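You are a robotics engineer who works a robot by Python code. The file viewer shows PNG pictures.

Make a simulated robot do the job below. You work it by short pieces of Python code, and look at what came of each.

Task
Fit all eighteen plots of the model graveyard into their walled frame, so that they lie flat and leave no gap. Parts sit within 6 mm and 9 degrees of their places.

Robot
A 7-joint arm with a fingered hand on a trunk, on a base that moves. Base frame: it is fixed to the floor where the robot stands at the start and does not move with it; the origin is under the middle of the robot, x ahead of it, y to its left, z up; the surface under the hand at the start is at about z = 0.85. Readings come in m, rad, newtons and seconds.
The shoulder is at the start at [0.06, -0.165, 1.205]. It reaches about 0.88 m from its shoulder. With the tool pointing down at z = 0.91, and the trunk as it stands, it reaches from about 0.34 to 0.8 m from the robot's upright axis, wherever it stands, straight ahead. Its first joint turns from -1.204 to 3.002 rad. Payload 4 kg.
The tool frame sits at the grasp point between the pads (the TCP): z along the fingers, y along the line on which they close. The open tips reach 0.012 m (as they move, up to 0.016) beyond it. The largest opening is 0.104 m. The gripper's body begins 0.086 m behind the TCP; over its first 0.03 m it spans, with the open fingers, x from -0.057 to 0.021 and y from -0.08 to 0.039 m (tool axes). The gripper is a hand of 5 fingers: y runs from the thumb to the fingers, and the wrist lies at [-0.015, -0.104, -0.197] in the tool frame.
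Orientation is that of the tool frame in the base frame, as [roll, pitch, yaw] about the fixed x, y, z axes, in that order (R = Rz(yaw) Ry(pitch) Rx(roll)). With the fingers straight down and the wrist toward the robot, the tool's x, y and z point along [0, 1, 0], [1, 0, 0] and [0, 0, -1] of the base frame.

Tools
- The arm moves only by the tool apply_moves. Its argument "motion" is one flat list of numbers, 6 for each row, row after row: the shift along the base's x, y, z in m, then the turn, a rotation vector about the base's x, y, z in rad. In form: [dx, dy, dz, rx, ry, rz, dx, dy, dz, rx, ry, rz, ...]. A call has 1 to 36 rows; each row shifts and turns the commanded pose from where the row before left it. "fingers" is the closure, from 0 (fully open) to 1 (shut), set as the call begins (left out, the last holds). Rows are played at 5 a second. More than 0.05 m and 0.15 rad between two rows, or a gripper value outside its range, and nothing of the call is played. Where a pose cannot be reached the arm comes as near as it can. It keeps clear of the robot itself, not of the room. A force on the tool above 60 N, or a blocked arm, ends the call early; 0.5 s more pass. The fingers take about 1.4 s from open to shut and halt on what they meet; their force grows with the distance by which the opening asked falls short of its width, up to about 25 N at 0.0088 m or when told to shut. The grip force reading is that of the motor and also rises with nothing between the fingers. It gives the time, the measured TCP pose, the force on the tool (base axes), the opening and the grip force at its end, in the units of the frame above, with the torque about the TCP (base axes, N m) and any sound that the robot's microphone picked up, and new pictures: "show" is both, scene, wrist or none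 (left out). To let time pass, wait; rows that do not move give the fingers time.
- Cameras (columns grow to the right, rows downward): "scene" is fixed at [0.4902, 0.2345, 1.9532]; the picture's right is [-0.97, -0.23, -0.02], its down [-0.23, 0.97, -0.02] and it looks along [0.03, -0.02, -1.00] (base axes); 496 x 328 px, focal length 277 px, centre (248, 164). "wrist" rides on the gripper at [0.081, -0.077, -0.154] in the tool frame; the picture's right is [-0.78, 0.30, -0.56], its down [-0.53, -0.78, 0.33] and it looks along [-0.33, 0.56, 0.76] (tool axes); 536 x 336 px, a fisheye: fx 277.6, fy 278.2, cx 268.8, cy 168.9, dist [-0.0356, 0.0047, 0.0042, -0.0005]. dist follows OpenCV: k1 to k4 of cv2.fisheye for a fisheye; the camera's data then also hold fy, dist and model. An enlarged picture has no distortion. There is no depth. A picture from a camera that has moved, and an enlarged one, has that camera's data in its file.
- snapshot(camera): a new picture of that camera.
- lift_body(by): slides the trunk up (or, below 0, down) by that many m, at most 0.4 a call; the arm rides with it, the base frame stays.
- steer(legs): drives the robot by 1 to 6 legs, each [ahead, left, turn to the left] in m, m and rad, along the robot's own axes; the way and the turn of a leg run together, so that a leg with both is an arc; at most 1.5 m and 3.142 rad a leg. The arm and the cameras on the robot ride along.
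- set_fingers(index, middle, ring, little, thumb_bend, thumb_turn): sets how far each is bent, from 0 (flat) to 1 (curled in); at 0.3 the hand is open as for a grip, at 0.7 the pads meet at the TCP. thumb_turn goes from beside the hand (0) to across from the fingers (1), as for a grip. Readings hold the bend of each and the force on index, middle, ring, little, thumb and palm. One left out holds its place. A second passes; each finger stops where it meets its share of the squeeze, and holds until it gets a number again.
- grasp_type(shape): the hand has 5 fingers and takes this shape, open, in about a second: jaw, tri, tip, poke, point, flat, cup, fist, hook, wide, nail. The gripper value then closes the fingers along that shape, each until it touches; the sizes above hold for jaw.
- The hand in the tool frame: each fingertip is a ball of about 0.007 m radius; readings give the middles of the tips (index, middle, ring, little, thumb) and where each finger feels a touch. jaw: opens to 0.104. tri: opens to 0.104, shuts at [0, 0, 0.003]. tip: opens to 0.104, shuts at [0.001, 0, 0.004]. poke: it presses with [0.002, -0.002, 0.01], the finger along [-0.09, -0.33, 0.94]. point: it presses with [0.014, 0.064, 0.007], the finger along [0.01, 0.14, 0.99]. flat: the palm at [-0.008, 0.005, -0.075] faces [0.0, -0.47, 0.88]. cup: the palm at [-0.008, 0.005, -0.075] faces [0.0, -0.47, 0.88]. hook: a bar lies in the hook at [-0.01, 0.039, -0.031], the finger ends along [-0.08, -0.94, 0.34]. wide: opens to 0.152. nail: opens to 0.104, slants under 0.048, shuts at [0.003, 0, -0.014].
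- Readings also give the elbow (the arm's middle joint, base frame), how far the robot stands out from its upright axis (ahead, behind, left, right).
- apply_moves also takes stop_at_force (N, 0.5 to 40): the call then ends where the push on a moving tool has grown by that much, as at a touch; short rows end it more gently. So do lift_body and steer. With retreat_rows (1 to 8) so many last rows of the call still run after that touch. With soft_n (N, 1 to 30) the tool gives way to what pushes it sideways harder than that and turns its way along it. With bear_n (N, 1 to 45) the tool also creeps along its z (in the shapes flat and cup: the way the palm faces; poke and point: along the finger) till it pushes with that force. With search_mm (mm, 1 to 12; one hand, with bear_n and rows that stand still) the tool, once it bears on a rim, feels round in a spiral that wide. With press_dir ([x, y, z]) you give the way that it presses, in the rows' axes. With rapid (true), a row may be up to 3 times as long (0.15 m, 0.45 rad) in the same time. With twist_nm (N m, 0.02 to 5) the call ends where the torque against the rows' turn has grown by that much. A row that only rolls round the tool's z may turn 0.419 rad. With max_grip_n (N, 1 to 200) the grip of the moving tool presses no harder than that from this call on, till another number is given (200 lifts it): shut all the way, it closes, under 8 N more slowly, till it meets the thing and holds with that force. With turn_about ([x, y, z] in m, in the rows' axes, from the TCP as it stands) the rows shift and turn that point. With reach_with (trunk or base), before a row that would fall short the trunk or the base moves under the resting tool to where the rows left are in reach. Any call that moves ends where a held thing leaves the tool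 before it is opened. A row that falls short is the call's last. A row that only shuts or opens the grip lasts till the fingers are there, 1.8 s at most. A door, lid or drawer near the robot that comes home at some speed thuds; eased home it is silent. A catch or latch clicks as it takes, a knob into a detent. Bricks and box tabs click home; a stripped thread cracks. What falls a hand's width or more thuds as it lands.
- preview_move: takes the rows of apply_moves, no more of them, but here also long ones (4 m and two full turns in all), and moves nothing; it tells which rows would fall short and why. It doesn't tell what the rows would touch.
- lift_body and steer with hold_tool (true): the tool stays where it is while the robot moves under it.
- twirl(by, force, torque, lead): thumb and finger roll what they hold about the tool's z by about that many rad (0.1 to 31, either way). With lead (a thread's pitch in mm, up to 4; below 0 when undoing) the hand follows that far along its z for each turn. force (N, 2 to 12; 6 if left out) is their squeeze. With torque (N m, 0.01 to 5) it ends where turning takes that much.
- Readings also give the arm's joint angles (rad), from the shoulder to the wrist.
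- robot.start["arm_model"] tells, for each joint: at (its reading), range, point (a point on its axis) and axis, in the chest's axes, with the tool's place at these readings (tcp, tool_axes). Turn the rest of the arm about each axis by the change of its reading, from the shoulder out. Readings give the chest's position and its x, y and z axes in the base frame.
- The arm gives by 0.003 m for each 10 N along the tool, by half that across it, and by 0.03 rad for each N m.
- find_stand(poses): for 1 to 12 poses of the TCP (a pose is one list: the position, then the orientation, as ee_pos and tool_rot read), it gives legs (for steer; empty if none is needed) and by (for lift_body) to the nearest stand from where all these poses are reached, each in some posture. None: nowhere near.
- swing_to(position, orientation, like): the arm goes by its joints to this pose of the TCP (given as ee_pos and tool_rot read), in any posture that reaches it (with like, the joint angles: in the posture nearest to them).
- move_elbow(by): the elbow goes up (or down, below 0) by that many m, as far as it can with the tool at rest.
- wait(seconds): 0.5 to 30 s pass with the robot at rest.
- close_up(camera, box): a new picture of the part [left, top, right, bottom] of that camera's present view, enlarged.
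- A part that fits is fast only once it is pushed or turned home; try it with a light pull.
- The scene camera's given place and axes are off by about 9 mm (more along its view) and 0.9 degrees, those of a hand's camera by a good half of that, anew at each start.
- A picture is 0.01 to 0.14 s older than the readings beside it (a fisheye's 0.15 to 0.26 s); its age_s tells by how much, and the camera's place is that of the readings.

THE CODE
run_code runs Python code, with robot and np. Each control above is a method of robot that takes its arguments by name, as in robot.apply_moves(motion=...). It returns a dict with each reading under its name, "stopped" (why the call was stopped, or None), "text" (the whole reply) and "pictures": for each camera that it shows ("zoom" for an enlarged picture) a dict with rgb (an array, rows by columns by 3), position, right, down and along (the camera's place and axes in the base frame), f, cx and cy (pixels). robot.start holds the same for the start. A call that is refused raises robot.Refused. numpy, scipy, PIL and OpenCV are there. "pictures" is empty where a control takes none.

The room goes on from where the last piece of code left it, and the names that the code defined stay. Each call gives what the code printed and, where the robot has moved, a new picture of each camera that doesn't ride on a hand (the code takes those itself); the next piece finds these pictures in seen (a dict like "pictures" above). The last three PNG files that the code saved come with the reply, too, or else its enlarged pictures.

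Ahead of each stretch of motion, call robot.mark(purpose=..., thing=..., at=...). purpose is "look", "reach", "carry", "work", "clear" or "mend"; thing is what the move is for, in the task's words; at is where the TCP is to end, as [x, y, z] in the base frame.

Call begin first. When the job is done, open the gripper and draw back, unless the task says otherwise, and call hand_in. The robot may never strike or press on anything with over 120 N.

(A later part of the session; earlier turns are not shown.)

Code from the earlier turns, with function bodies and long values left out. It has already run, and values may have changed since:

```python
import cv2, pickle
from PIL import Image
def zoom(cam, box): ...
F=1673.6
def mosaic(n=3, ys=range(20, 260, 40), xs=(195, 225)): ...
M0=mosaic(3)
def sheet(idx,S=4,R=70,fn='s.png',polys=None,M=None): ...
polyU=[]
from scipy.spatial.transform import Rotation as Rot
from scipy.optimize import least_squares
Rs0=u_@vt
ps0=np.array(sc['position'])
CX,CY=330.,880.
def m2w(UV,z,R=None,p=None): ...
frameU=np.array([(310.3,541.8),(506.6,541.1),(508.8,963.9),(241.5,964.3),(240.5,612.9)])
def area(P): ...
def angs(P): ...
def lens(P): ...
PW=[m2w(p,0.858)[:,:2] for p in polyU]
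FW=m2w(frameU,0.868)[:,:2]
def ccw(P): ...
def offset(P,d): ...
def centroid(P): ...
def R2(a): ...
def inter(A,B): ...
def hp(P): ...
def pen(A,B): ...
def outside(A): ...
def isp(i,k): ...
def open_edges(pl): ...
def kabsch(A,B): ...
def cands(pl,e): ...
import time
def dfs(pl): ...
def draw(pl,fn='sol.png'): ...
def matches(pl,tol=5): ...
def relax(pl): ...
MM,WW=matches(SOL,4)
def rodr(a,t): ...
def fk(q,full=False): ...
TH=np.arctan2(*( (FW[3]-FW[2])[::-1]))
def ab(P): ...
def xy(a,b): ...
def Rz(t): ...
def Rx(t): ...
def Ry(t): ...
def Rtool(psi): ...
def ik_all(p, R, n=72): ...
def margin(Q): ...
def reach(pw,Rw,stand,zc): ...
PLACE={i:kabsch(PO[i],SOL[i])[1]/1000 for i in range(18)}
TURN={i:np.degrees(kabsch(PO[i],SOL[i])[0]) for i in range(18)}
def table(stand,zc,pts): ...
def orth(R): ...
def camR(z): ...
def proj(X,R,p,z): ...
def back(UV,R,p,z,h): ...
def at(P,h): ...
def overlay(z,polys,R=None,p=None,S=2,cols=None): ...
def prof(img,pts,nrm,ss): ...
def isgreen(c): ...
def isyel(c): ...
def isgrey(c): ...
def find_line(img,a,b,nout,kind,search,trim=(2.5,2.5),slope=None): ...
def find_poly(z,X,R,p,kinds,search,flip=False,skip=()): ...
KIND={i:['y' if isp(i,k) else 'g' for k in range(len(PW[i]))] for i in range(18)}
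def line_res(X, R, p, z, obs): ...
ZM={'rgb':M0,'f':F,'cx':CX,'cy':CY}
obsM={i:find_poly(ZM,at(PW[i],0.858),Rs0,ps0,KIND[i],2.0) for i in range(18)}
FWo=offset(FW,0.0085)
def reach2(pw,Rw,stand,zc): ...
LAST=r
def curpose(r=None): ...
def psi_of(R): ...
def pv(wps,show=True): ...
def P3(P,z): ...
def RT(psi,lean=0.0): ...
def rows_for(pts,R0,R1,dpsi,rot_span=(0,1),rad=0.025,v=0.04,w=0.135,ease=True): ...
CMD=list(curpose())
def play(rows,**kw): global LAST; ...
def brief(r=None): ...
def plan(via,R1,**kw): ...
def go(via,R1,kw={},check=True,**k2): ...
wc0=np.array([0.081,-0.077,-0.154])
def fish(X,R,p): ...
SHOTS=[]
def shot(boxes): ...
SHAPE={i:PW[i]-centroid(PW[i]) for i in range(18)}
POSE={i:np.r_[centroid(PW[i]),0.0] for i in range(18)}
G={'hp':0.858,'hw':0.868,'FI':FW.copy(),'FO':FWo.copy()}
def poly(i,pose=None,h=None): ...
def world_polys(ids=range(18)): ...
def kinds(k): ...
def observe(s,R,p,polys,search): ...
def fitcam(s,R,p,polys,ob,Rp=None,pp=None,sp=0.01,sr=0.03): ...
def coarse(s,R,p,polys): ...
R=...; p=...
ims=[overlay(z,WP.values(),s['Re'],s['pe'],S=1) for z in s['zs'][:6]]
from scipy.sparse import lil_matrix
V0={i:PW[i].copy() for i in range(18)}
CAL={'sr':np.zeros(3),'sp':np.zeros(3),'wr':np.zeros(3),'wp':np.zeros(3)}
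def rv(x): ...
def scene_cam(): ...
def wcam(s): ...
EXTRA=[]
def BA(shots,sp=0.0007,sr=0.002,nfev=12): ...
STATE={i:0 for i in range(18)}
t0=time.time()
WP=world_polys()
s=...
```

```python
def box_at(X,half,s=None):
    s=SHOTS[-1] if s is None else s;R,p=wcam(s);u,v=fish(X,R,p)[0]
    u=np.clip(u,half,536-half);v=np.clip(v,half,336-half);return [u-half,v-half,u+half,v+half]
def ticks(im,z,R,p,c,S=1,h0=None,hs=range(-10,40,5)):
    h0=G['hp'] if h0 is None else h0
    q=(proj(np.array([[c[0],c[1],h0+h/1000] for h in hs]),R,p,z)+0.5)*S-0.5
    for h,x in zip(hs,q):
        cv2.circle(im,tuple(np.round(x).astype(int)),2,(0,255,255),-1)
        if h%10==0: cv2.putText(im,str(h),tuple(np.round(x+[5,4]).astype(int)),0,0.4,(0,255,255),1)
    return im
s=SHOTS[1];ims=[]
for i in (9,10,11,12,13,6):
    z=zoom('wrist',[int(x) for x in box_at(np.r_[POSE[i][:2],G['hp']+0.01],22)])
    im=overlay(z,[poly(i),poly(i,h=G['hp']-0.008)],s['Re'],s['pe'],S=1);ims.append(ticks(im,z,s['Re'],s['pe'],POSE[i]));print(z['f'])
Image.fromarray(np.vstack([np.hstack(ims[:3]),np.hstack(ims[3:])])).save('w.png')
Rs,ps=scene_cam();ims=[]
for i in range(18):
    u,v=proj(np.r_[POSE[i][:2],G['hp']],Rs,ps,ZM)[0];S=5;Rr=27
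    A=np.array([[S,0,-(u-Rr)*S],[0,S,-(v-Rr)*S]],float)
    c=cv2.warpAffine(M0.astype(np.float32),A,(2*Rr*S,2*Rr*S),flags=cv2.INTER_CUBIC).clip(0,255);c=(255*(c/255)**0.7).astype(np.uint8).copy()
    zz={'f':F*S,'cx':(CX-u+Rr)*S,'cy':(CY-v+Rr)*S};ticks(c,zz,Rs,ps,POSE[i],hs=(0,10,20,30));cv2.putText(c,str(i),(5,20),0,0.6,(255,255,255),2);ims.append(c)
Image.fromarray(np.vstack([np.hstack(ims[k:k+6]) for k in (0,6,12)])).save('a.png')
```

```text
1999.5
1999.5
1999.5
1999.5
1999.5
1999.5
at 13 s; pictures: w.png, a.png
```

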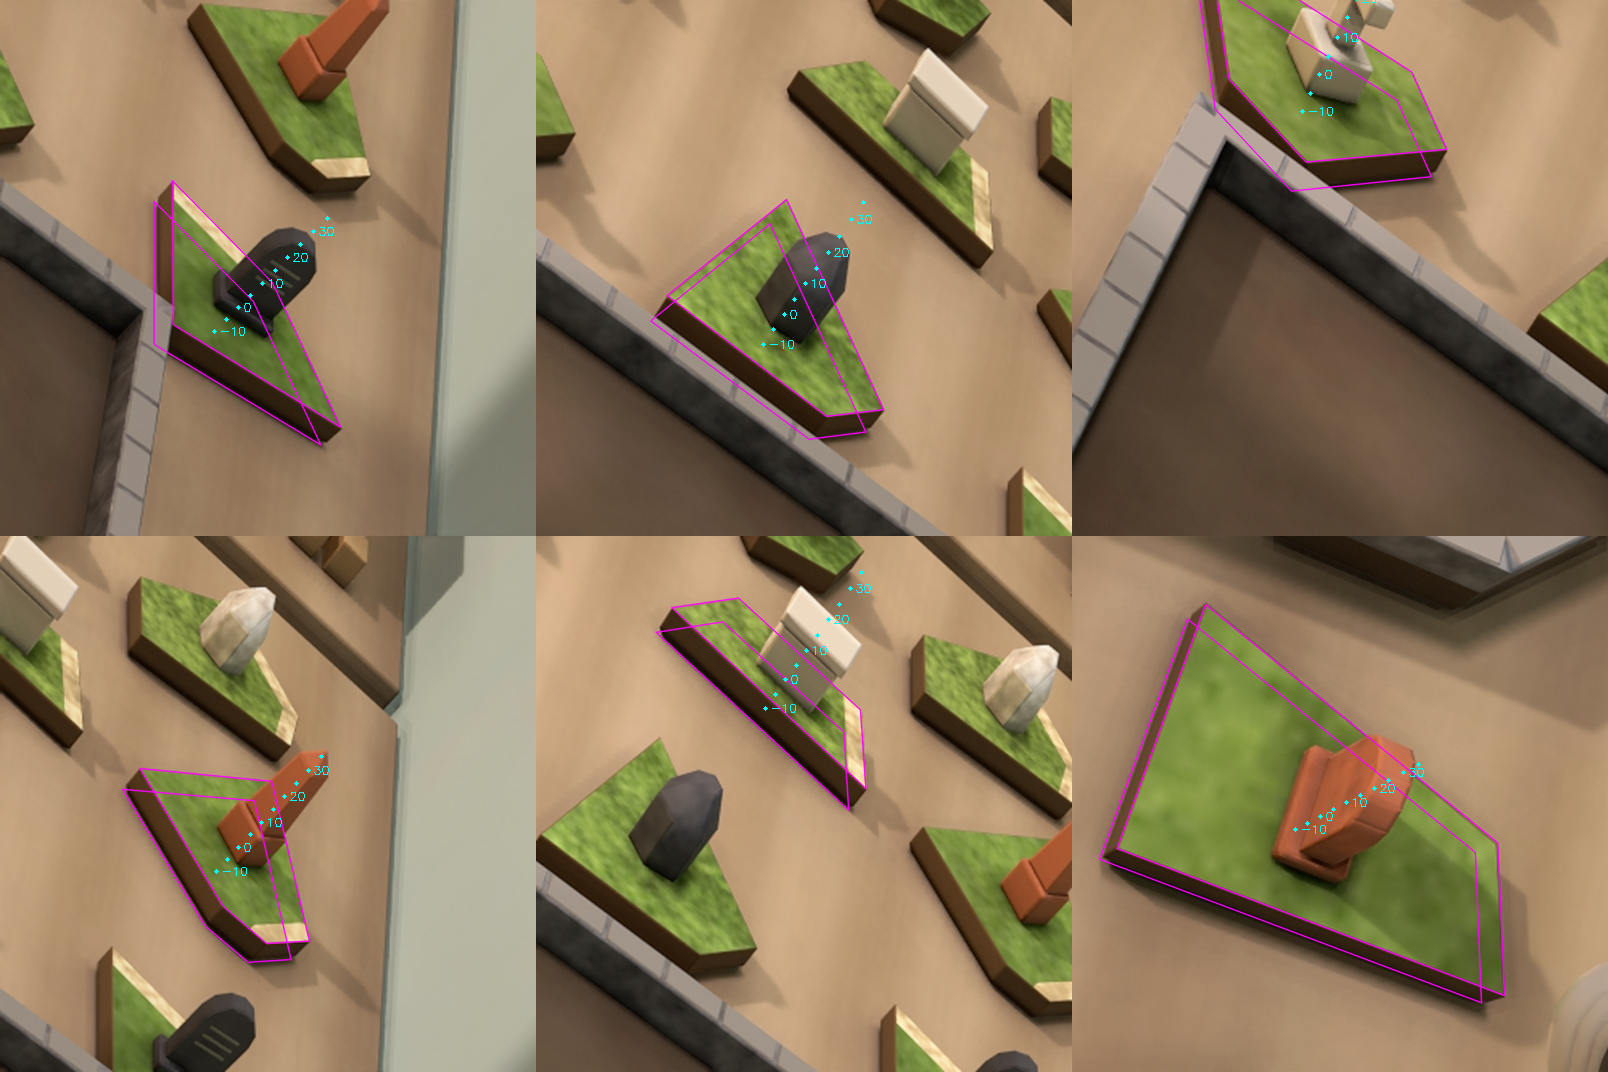

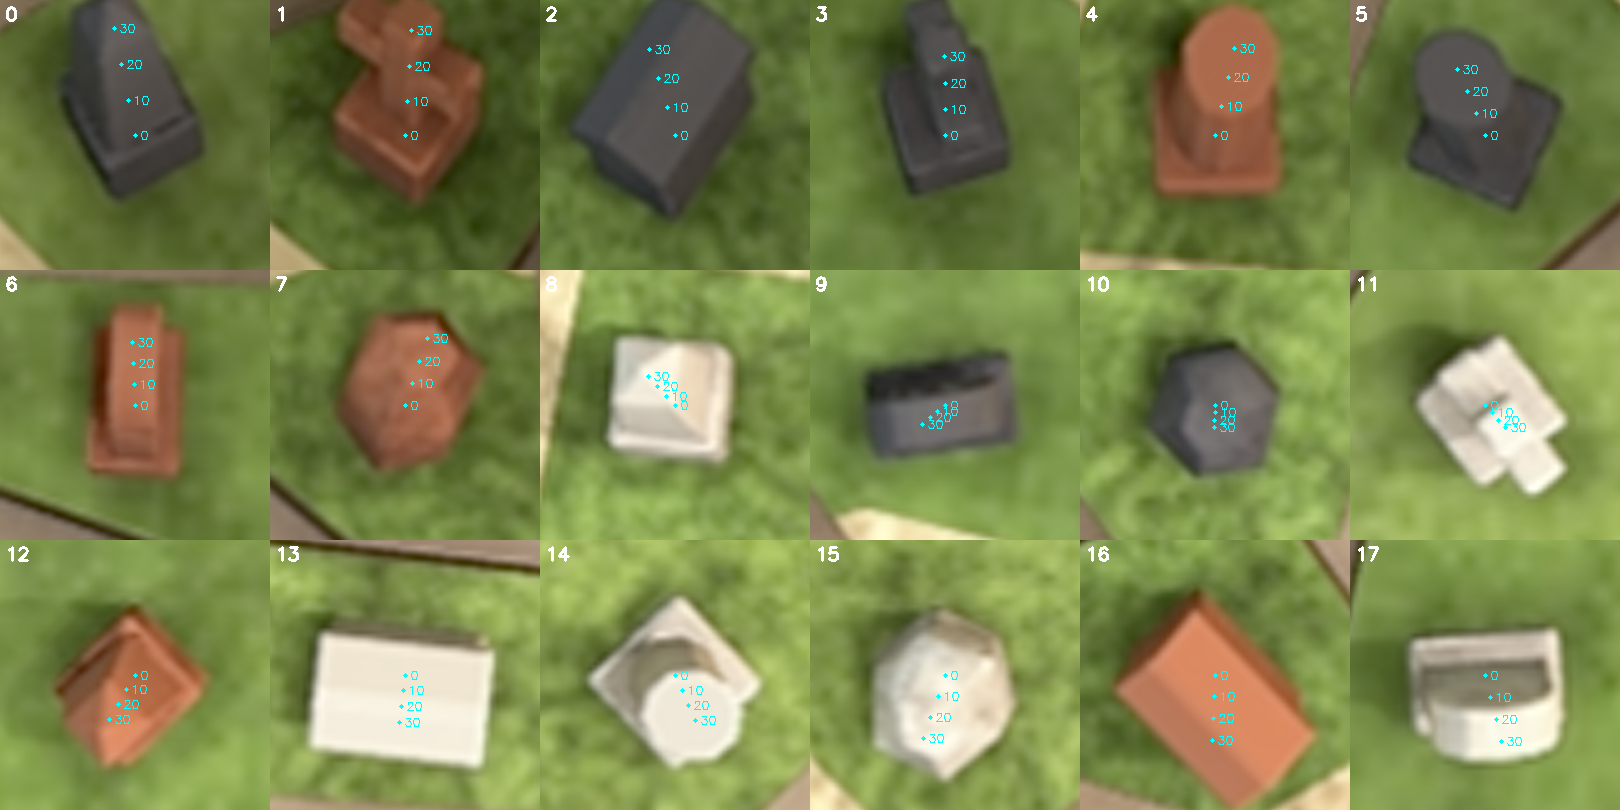

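```python
def Rtc_nom():
    return orth(sum(curpose(s['r'])[1].T@s['R'] for s in SHOTS))
def tool_from_cam(s):
    R=s['R']@Rtc_nom().T;return s['p']-R@wc0,R
def tips_overlay(im,z,s,S=1):
    p,R=tool_from_cam(s);Rc,pc=wcam(s)
    for t in (s['r']['fingertips'][0],s['r']['fingertips'][4]):
        X=p+R@np.array(t);q=(proj(X,Rc,pc,z)[0]+0.5)*S-0.5;rad=0.007*z['f']/((X-pc)@Rc)[2]*S
        cv2.circle(im,tuple(np.round(q).astype(int)),int(rad),(0,255,255),1,cv2.LINE_AA);print('tip px',q,rad)
    return im
s=SHOTS[1];print(tool_from_cam(s)[0],CMD[0],s['r']['ee_pos'])
z=zoom('wrist',[225,170,315,260]);Ztip=z
im1=tips_overlay(overlay(z,[],S=1.5),z,s,1.5)
z=zoom('wrist',[230,15,330,115])
ce=np.array([(63,64),(578,60),(584,1462),(62,1462)]);Rs,ps=scene_cam();TC=m2w(ce,G['hp']-0.008,Rs,ps);print(ab(TC))
im2=overlay(z,[at(G['FI'],G['hw']),at(G['FI'],G['hw']-0.016),at(G['FI'],G['hw']-0.020),TC[[2,3,0]]*[1,1,1]],s['Re'],s['pe'],S=1.5,cols=[(255,0,255),(0,255,255),(255,255,0),(255,0,0)])
Image.fromarray(np.hstack([im1,im2])).save('w.png')
```

```text
[ 0.5698 -0.0861  0.9914] [ 0.5699 -0.0875  0.99  ] [0.5704, -0.0852, 0.9901]
tip px [438.0466 166.5188] 79.39661952847318
tip px [294.9117 612.2901] 90.0579659649487
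[[ 0.7229 -0.4467]
 [ 0.3824 -0.4484]
 [ 0.3783  0.4711]
 [ 0.7182  0.4734]]
at 13 s; pictures: w.png
```

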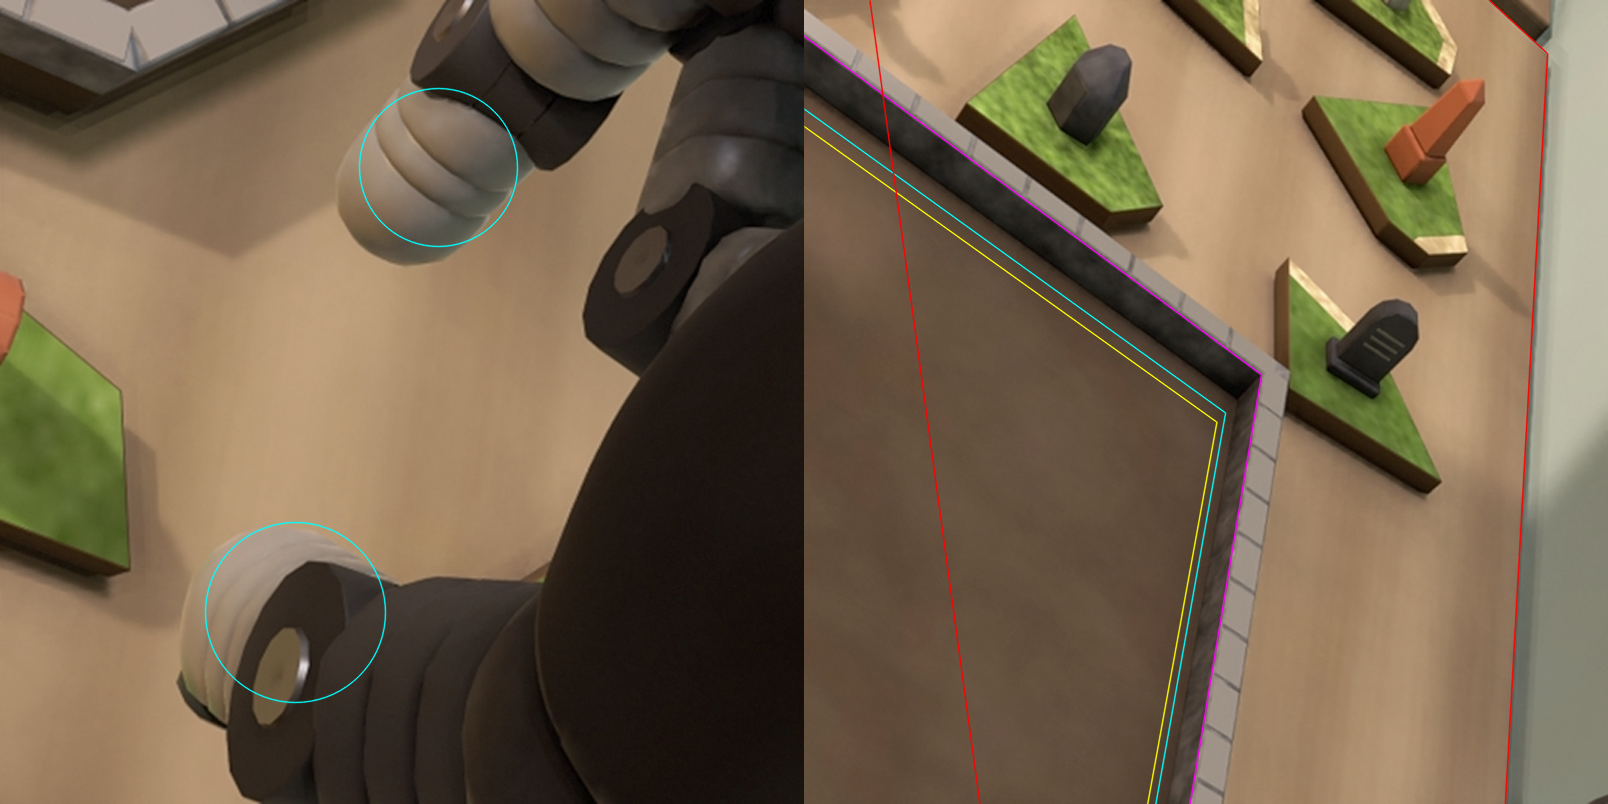

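```python
TIPOBS=[(SHOTS[1],Ztip,0,np.array([413,189.])/1.5),(SHOTS[1],Ztip,4,np.array([268,614.])/1.5)]
def tipres(x):
    out=[];Rn=Rtc_nom()
    for s,z,k,uv in TIPOBS:
        out+=list((proj(np.array(s['r']['fingertips'][k]),Rn@rv(x[6:9]),wc0+Rn@x[9:12],z)[0]-uv)/(0.0005*z['f']/0.19))
    return np.array(out)
EXTRA[:]=[tipres]
BA(SHOTS);print(tipres(np.r_[np.zeros(6),CAL['wr'],CAL['wp']]))
def layout(verbose=True):
    # pose of every plot in the frame with one common gap
    FI=G['FI'];n,c=hp(FI)
    x0=np.concatenate([[*(PLACE[i]-centroid(FW)+centroid(FI)),np.radians(TURN[i])] for i in range(18)]+[[0.0013,0.0013]])
    def mk(x,d): return {i:offset(SHAPE[i],d)@R2(x[3*i+2]).T+x[3*i:3*i+2] for i in range(18)}
    def res(x):
        q=mk(x,0);r=[]
        H={i:hp(q[i]) for i in q}
        for i,k,j,l in MM:
            L=lens(q[i])[k];w=min(1,L/0.02)
            for (a,ka,b,kb) in ((i,k,j,l),(j,l,i,k)):
                P=q[b][[kb,(kb+1)%len(q[b])]];r+=list((P@H[a][0][ka]-H[a][1][ka]-x[-2])*w*0.7)
        for i,k,w in WW:
            P=q[i][[k,(k+1)%len(q[i])]];r+=list((c[w]-P@n[w]-x[-1])*min(1,lens(q[i])[k]/0.02))
        r.append((x[-1]-x[-2])*0.5)
        return np.array(r)*1000
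    o=least_squares(res,x0,x_scale=1e-3)
    if verbose: print('gaps mm',o.x[-2:]*1000,'rms',np.sqrt(np.mean(o.fun**2)),'max',np.abs(o.fun).max())
    return {i:o.x[3*i:3*i+3].copy() for i in range(18)}
GOAL=layout()
Rs,ps=scene_cam();TC=m2w(ce,G['hp']-0.008,Rs,ps);print(ab(TC),ab(POSE[6]))
```

```text
it 4 med 0.372753226293897 rms 0.6855778230987308
x  [  2.3845  13.272    6.0959   1.601   -3.3219  -8.4415   1.8833   7.2396  -0.7157   0.2369   3.7813  -8.7417 856.8995 871.9438]
sd [1.279  1.3561 4.6635 2.1774 2.5729 5.5299 2.7593 2.0112 3.6152 0.478  0.6755 1.3377 2.179  2.0968]
[[ 0.73  0.19 -0.87 -0.21  0.16  0.15]
 [ 0.61 -1.33  0.55  0.19 -0.11 -0.12]]
[ 0.0025 -1.4756  0.0667  0.9985]
gaps mm [0.9774 1.0511] rms 0.08848266522997383 max 0.2772560696335864
[[ 0.723  -0.4464]
 [ 0.3826 -0.4484]
 [ 0.3776  0.4708]
 [ 0.7174  0.4734]] [ 0.545  -0.1783]
at 13 s; pictures: none, as the robot has not moved
```

```python
z=zoom('scene',[200,0,365,110]);p,R=curpose();Wc=p+R@np.array([-0.015,-0.104,-0.197])
t=np.linspace(0,2*np.pi,40)[:,None]
circ=lambda c,r_:c+r_*np.c_[np.cos(t),np.sin(t),0*t]
wall=lambda h:np.array([P3(xy(0.725,-0.45),h),P3(xy(0.721,0.3),h)])
Image.fromarray(overlay(z,[circ(Wc,0.05),circ(p+R@wc0,0.025),wall(Wc[2])],Rs,ps,S=2.5)).save('a.png')
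```

```text
at 13 s; pictures: a.png
```

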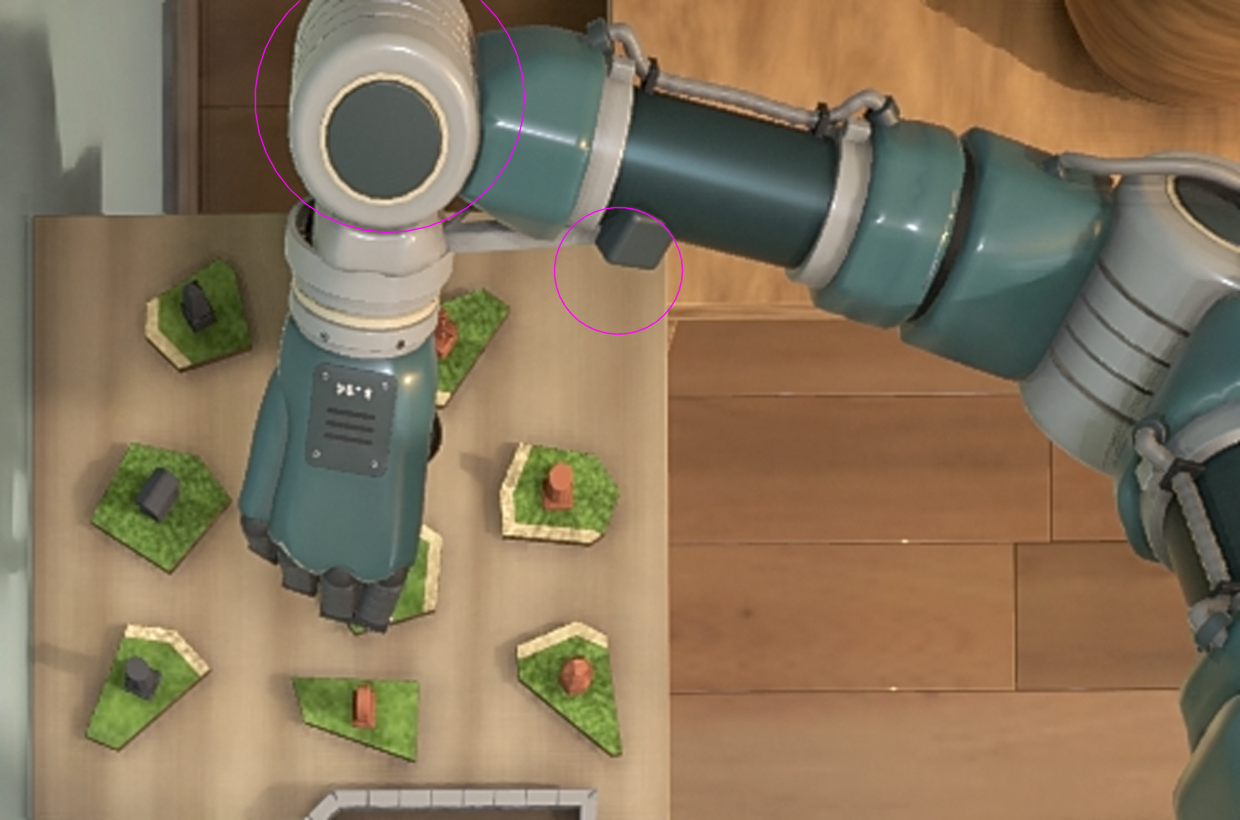

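```python
def frame_psi(): 
    e=G['FI'][3]-G['FI'][4];return np.degrees(np.arctan2(e[1],e[0])-TH)-90
print(frame_psi(),{i:round(np.degrees(GOAL[i][2]),1) for i in GOAL})
def mount():
    Rn=Rtc_nom();return Rn@rv(CAL['wr']),wc0+Rn@CAL['wp']
def true_tool(s):
    Rm,pm=mount();R=s['Re']@Rm.T;return s['pe']-R@pm,R
STD=[[50,0,210,160],[40,160,210,330],[170,0,330,160],[170,176,330,336],[200,130,320,250],[130,100,270,240]]
def locate(s,ids=None,searches=(8,3,2),verbose=True):
    ids=[i for i in range(18) if STATE[i]>=0] if ids is None else ids
    WP={i:poly(i,h=G['hp'] if STATE[i]==0 else G['hf']) for i in ids};WP['FI']=at(G['FI'],G['hw']);WP['FO']=at(G['FO'],G['hw'])
    R0,p0=wcam(s);R,p=R0,p0
    for se in searches:
        ob=observe(s,R,p,WP,se);R,p,rs=fitcam(s,R,p,WP,ob,R0,p0,0.002,0.005)
    s.update(Re=R,pe=p,ob=ob,state=dict(STATE),WP=WP,cmd=(CMD[0].copy(),CMD[1].copy()))
    pt,Rt=true_tool(s)
    if verbose: print('loc n',len(rs),'med',round(np.median(np.abs(rs)),2),'cam-nom',np.round((p-p0)*1000,2),np.round(np.degrees(Rot.from_matrix(R@R0.T).as_rotvec()),2),'| tcp-cmd',np.round((pt-CMD[0])*1000,2),np.round(np.degrees(Rot.from_matrix(Rt@CMD[1].T).as_rotvec()),2))
    return pt,Rt
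G['hf']=G['hw']-0.0025
def show(s,extra=[],idx=(0,2,5,1,3,4),fn='w.png'):
    ims=[overlay(s['zs'][k],list(s['WP'].values())+extra,s['Re'],s['pe'],S=1,cols=[(255,0,255)]*len(s['WP'])+[(0,255,255)]*len(extra)) for k in idx]
    Image.fromarray(np.vstack([np.hstack(ims[k:k+3]) for k in range(0,len(ims),3)])).save(fn)
i=6;psi=frame_psi()-np.degrees(GOAL[i][2]);print(psi)
Rg=RT(psi);BALL=np.array([-0.0003,-0.0005,0.0036])
pg=P3(POSE[i],G['hp']+0.017)-Rg@BALL
go([pg+[0,0,0.06],pg+[0,0,0.03]],Rg,kw=dict(fingers=0.82),rot_span=(0,0.015))
s=shot(STD);pt,Rt=locate(s);show(s)
```

```text
0.395563647874539 {0: np.float64(-28.9), 1: np.float64(-54.3), 2: np.float64(-56.5), 3: np.float64(-16.3), 4: np.float64(-1.4), 5: np.float64(-66.5), 6: np.float64(-177.5), 7: np.float64(-95.0), 8: np.float64(-85.5), 9: np.float64(-97.8), 10: np.float64(17.6), 11: np.float64(141.7), 12: np.float64(-134.2), 13: np.float64(6.4), 14: np.float64(46.0), 15: np.float64(-7.8), 16: np.float64(46.4), 17: np.float64(86.4)}
177.8772543195828
t=16.7 stop=None p=[ 0.5708 -0.0488  0.9092] psi=177.7 err_mm=[-0.1  1.1  1.7] err_deg=[ 0.31  0.21 -0.22] F=[0.5, -0.4, -0.4] w=0.0166 ff=[0.0, 0.0, 0.1, 0.0, 0.0, 0.1] q=[0.049, 1.243, -0.363, 1.477, 1.513, -1.84, -2.737]
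loc n 138 med 1.15 cam-nom [-1.09  0.09 -0.01] [0.04 0.   0.02] | tcp-cmd [1.68 1.3  1.43] [ 0.3   0.13 -0.15]
at 17 s; pictures: scene, w.png
```

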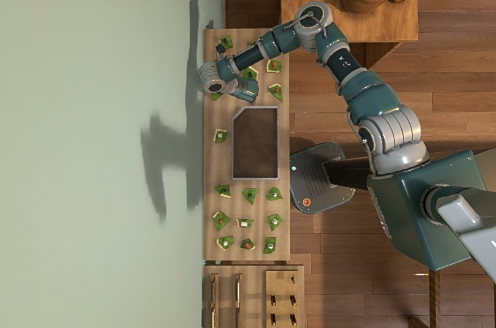

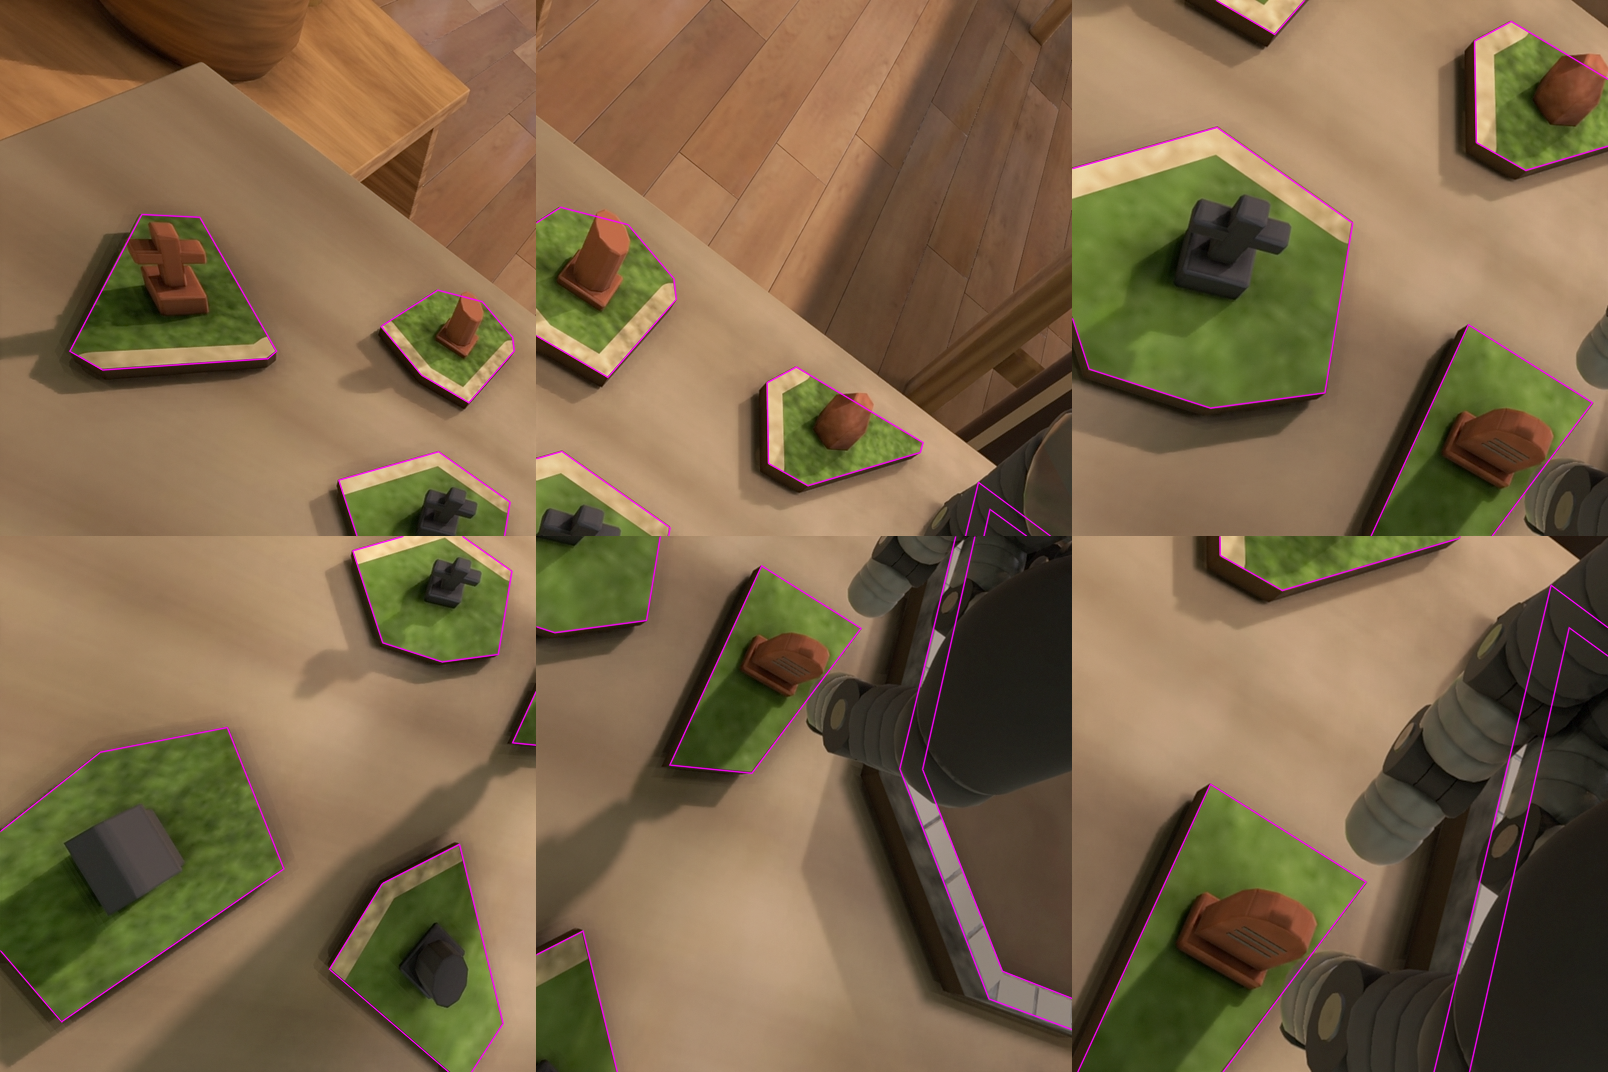

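```python
s['ob']=observe(s,s['Re'],s['pe'],s['WP'],2.5)
BA(SHOTS);GOAL=layout();G['hf']=G['hw']-0.0025
pt,Rt=locate(s);print(LAST['fingertips'])
def corrected(pd,Rd,pt,Rt):
    # command that brings the true tool (now pt,Rt) to pd,Rd
    return CMD[0]+(pd-pt),Rd@Rt.T@CMD[1]
psi=frame_psi()-np.degrees(GOAL[i][2]);Rg=RT(psi);pg=P3(POSE[i],G['hp']+0.017)-Rg@BALL
pc,Rc=corrected(pg,Rg,pt,Rt);print(pg,pc)
go([pc+[0,0,0.02],pc],Rc,v=0.015,rad=0.005)
s=shot(STD);pt,Rt=locate(s);print((pt-pg)*1000);show(s,idx=(5,3,4))
```

```text
it 8 med 0.41162733457971573 rms 0.7589042089297797
x  [  0.1262  14.7743   5.1723   3.6179  -1.2422 -10.0707   0.9802   7.2832  -0.3879   0.3816   3.5096  -8.2025 856.7672 871.6604]
sd [1.1077 1.2548 4.5587 2.0293 1.8266 4.0506 2.6749 1.8519 3.5069 0.4494 0.6364 1.1019 1.3013 1.2623]
[[ 0.05  1.61 -1.04  0.12  0.55  0.39]
 [ 0.81 -0.72  0.47  0.24 -0.61 -0.14]
 [-0.6   1.32  0.46 -0.43  0.06 -0.19]]
gaps mm [1.037  1.0317] rms 0.08378067624989555 max 0.2171337203918273
loc n 140 med 0.61 cam-nom [-0.42  0.06 -0.2 ] [-0.03  0.08  0.03] | tcp-cmd [2.13 1.06 1.3 ] [ 0.22  0.21 -0.15]
[[0.0006, 0.0157, 0.0039], [-0.0094, -0.0042, -0.047], [-0.0256, -0.0072, -0.0559], [-0.0378, -0.0076, -0.062], [0.0008, -0.0177, 0.0022]]
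[ 0.5708 -0.0501  0.8774] [ 0.5687 -0.0511  0.8761]
t=17.8 stop=None p=[ 0.5686 -0.049   0.8781] psi=177.7 err_mm=[-0.1  2.1  2. ] err_deg=[ 0.53  0.42 -0.26] F=[0.4, -0.6, 1.0] w=0.0166 ff=[0.0, 0.0, 0.0, 0.0, 0.0, 0.0] q=[0.063, 1.185, -0.4, 1.415, 1.456, -1.808, -2.768]
loc n 124 med 0.62 cam-nom [ 1.56 -0.34  1.87] [-0.06  0.15 -0.03] | tcp-cmd [1.97 1.25 3.78] [ 0.48  0.5  -0.23]
[-0.1606  0.1853  2.4824]
at 18 s; pictures: scene, w.png
```

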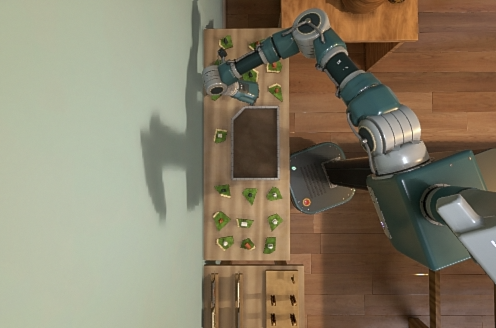

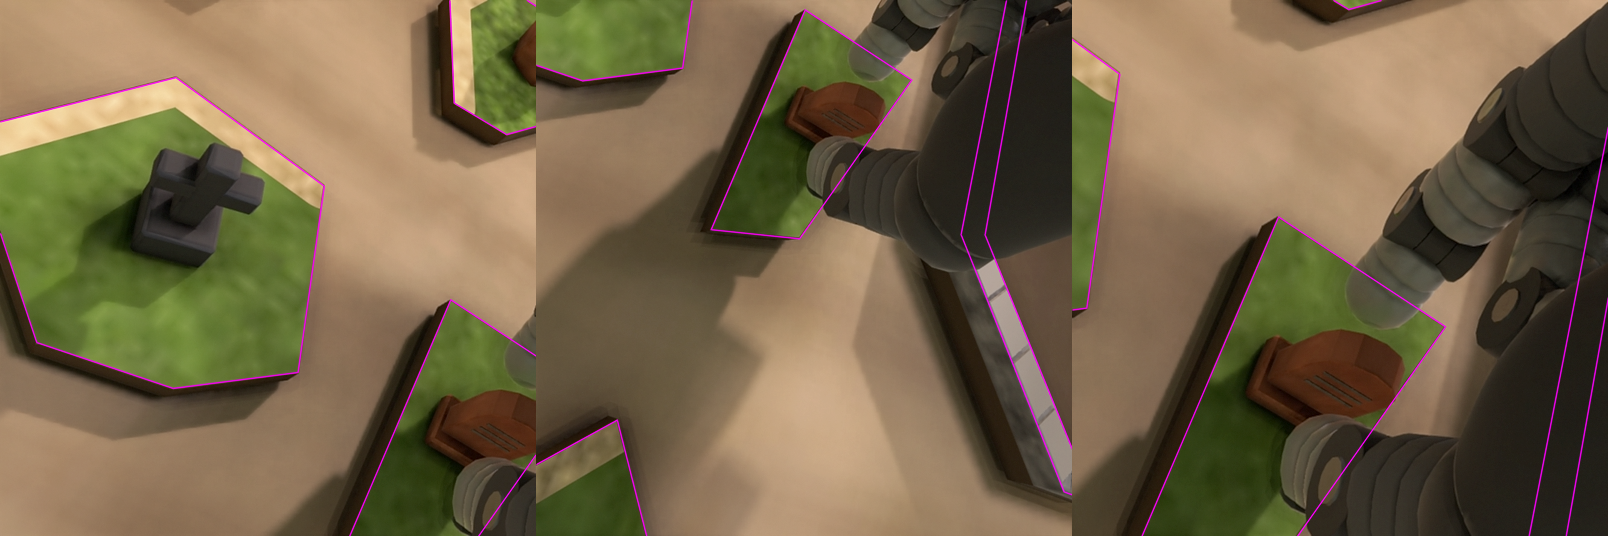

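```python
SHOTS.pop()
s=shot(STD);pt,Rt=locate(s);print((pt-pg)*1000,s['zs'][0]['age_s'])
r=play(np.zeros((1,6)),fingers=1.0,max_grip_n=10);print(r['text'])
s=shot(STD);pt,Rt=locate(s);print((pt-pg)*1000);show(s,idx=(5,3,4))
```

```text
loc n 124 med 0.64 cam-nom [ 1.55 -0.34  1.86] [-0.06  0.15 -0.03] | tcp-cmd [1.97 1.25 3.78] [ 0.48  0.5  -0.23]
[-0.162   0.1855  2.4806] 0.171
time: 18.9
ee_pos: [0.569, -0.0494, 0.878]
tool_rot: [3.141, -0.002, -1.38]
contact_force: [0.3, 0.1, 0.4]
mean force: [0.2, 0.05, 0.53]
moment: [0.01, 0.03, 0.02]
width: 0.0
grip_force: 9.5
shape: tip
bend: [0.67, 0.94, 0.96, 0.97, 0.7, 1.0]
finger forces: [8.2, 0.1, 0.0, 0.0, 8.4, 0.1]
fingertips: [[0.0016, 0.0049, 0.0048], [-0.0085, -0.0039, -0.0483], [-0.0249, -0.0068, -0.0564], [-0.0361, -0.0072, -0.0639], [0.0004, -0.0098, 0.0035]]
touch: [[0.0009, 0.0014, 0.0049], -, -, -, [0.0, -0.0047, 0.0033]]
joint angles: [0.066, 1.183, -0.401, 1.417, 1.45, -1.812, -2.761]
elbow: [0.4091, -0.1575, 1.1967]
joints allow a turn about the tool's z of: [2.443, -0.349]
trunk travel left (down, up): [-0.826, 0.084]
robot x, y, heading: [0.071, 0.1922, 0.574]
stands out: [0.439, 0.24, 0.24, 0.558]
chest position: [0.0772, 0.1883, 1.3312]
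chest axes: [[0.837, 0.5472, -0.0011], [-0.5472, 0.837, 0.004], [0.0031, -0.0028, 1.0]]
loc n 124 med 0.68 cam-nom [ 0.04 -1.55  0.01] [-0.07  0.11  0.01] | tcp-cmd [1.44 0.47 2.74] [-0.    0.42 -0.19]
[-0.6851 -0.5901  1.4379]
at 19 s; pictures: scene, w.png
```

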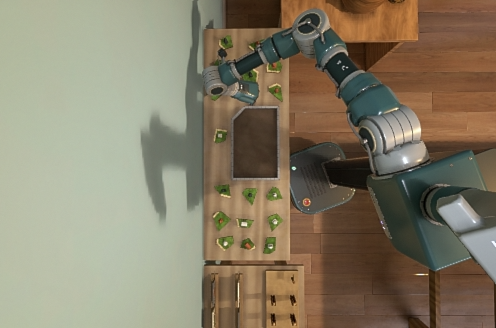

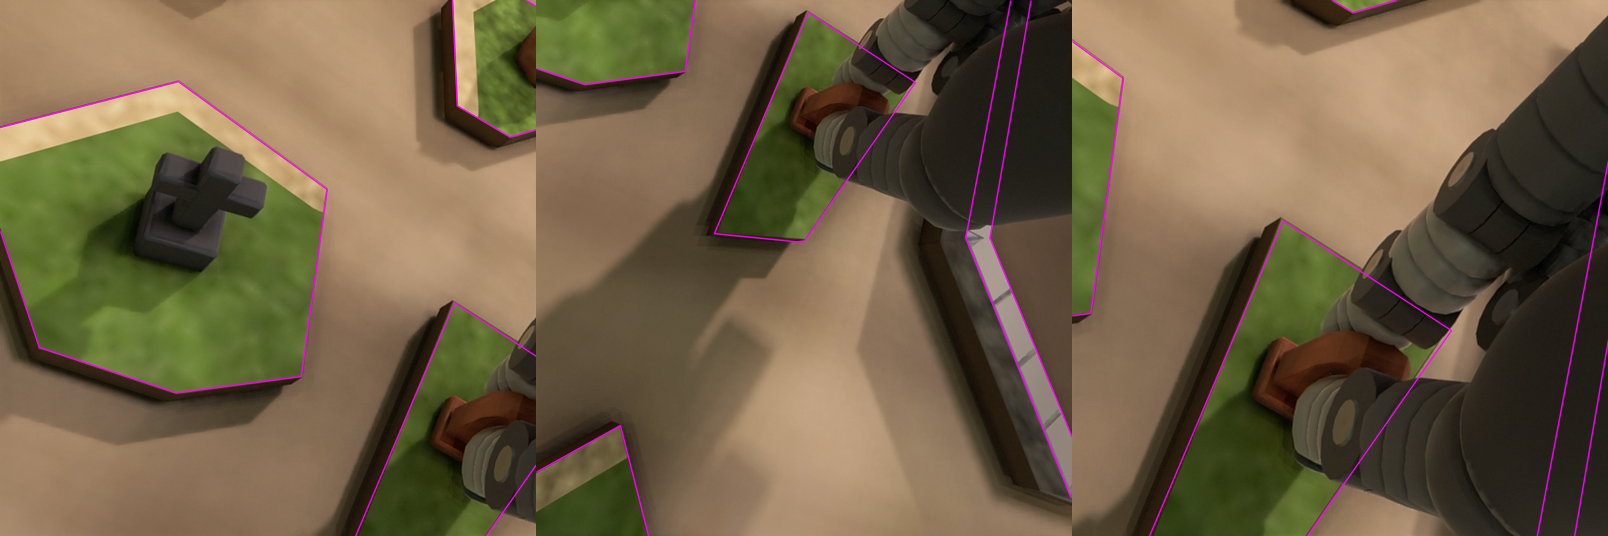

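```python
def P3d(i,R,p): return at(SHAPE[i],0)@R.T+p
def fit_piece(s,i,R,p,hpin,searches=(8,3,2),sp=(0.0015,0.0015,0.0006),sr=(0.04,0.04,0.06),verbose=True,zi=None):
    # 6-dof fit of plot i (world, with the camera pose of s); turns about the pinch point
    piv=p+R@np.array([0,0,hpin]);x=np.zeros(6)
    def mk(x):
        Q=rv(x[:3]);return Q@R,piv+Q@(p-piv)+x[3:]
    for se in searches:
        X=P3d(i,*mk(x));ob=[]
        for n,z in enumerate(s['zs']):
            if zi is not None and n not in zi: continue
            o=find_poly(z,X,s['Re'],s['pe'],KIND[i],se*max(1,z['f']/900) if se>3 else se)
            if o: ob.append((z,o))
        def res(x):
            X=P3d(i,*mk(x));return np.concatenate([line_res(X,s['Re'],s['pe'],z,o)*0.7 for z,o in ob]+[x[:3]/sr,x[3:]/sp])
        o=least_squares(res,x,loss='soft_l1',f_scale=2.0,x_scale=[1e-3]*6)
        o=least_squares(res,o.x,loss='cauchy',f_scale=3.0,x_scale=[1e-3]*6);x=o.x
    sd=np.sqrt(np.diag(np.linalg.inv(o.jac.T@o.jac)))
    if verbose: print('piece',i,'edges',sorted({e[0] for z,oo in ob for e in oo}),'of',len(SHAPE[i]),'n',len(o.fun)-6,'med',round(np.median(np.abs(o.fun[:-6])),2),'max',round(np.abs(o.fun[:-6]).max(),1),'drot',np.round(np.degrees(x[:3]),2),'dp',np.round(x[3:]*1000,2),'sd',np.round(np.degrees(sd[:3]),2),np.round(sd[3:]*1000,2))
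    return mk(x)
HELD={}
def set_held(s,i,R,p):
    pt,Rt=true_tool(s);HELD.update(i=i,R=Rt.T@R,p=Rt.T@(p-pt))
def held_world(s):
    pt,Rt=true_tool(s);return Rt@HELD['R'],pt+Rt@HELD['p']
def tool_for(pose,h):
    # true tool pose that puts the held plot level at pose with its top at h
    Rt=Rz(pose[2])@HELD['R'].T;return P3(pose,h)-Rt@HELD['p'],Rt
STD=[[50,0,210,160],[40,160,210,330],[170,0,330,160],[170,176,330,336],[190,150,320,280],[130,100,270,240],[195,110,335,250]]
Rp,pp=fit_piece(s,6,np.eye(3),P3(POSE[6],G['hp']),0.018,sr=(0.01,0.01,0.05),sp=(0.002,0.002,0.0003))
set_held(s,6,Rp,pp);HELD['hpin']=0.018;STATE[6]=-1;print(HELD)
def go(via,R1,kw={},check=True,settle=1,**k2):
    rows=plan(via,R1,**k2)
    if settle: rows=np.vstack([rows,np.zeros((settle,6))])
    if check:
        o=robot.preview_move(motion=[float(x) for x in rows[:36].ravel()])
        if 'every row is in reach' not in o['text']: raise RuntimeError(o['text'])
    for k in range(0,len(rows),36):
        r=play(rows[k:k+36],**kw)
        if r['stopped']: break
    brief();return r
i=6
off=xy(-0.002,-0.002)
pd,Rd=tool_for(GOAL[i]+np.r_[off,0],G['hw']+0.016);print(pd,psi_of(Rd),len(plan([P3(CMD[0],0.94),P3(pd,0.94),pd],Rd,rot_span=(0.035,0.01))))
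robot.mark(purpose='carry',thing='plot 6 (red headstone)',at=[float(x) for x in tool_for(GOAL[i],G['hf'])[0]])
go([P3(CMD[0],0.94),P3(pd,0.94),pd],Rd,rot_span=(0.035,0.01),settle=2)
s=shot(STD);pt,Rt=locate(s)
Rp,pp=fit_piece(s,i,*held_world(s),HELD['hpin']);show(s,[P3d(i,Rp,pp)],idx=(0,2,5,1,3,4))
```

```text
piece 6 edges [0, 1, 2, 3] of 4 n 20 med 0.28 max 1.5 drot [ 0.1  -0.22  0.85] dp [-1.01 -0.11 -0.29] sd [0.21 0.23 0.09] [0.09 0.07 0.22]
{'i': 6, 'R': array([[ 0.1743, -0.9847,  0.0042],
       [-0.9847, -0.1743,  0.0084],
       [-0.0076, -0.0056, -1.    ]]), 'p': array([-0.0009, -0.0004,  0.0223]), 'hpin': 0.018}
[0.5254 0.2546 0.91  ] -0.5365142733374455 26
t=24.8 stop=None p=[0.5244 0.2536 0.9122] psi=-0.3 err_mm=[-1.  -1.   2.2] err_deg=[-0.06  0.21  0.27] F=[0.2, 0.3, -0.2] w=0.0028 ff=[9.3, 0.0, 0.0, 0.0, 9.3, 0.0] q=[-0.14, 0.508, -0.302, 2.217, -0.047, -1.45, 0.859]
loc n 108 med 1.39 cam-nom [-2.83  0.94 -1.12] [-0.05  0.15  0.11] | tcp-cmd [-3.44  1.25  1.38] [-0.1   0.38  0.22]
piece 6 edges [0, 1, 2, 3] of 4 n 28 med 0.56 max 2.9 drot [2.1  2.49 1.43] dp [ 1.13  1.21 -0.26] sd [0.21 0.27 0.11] [0.09 0.07 0.29]
at 25 s; pictures: scene, w.png
```

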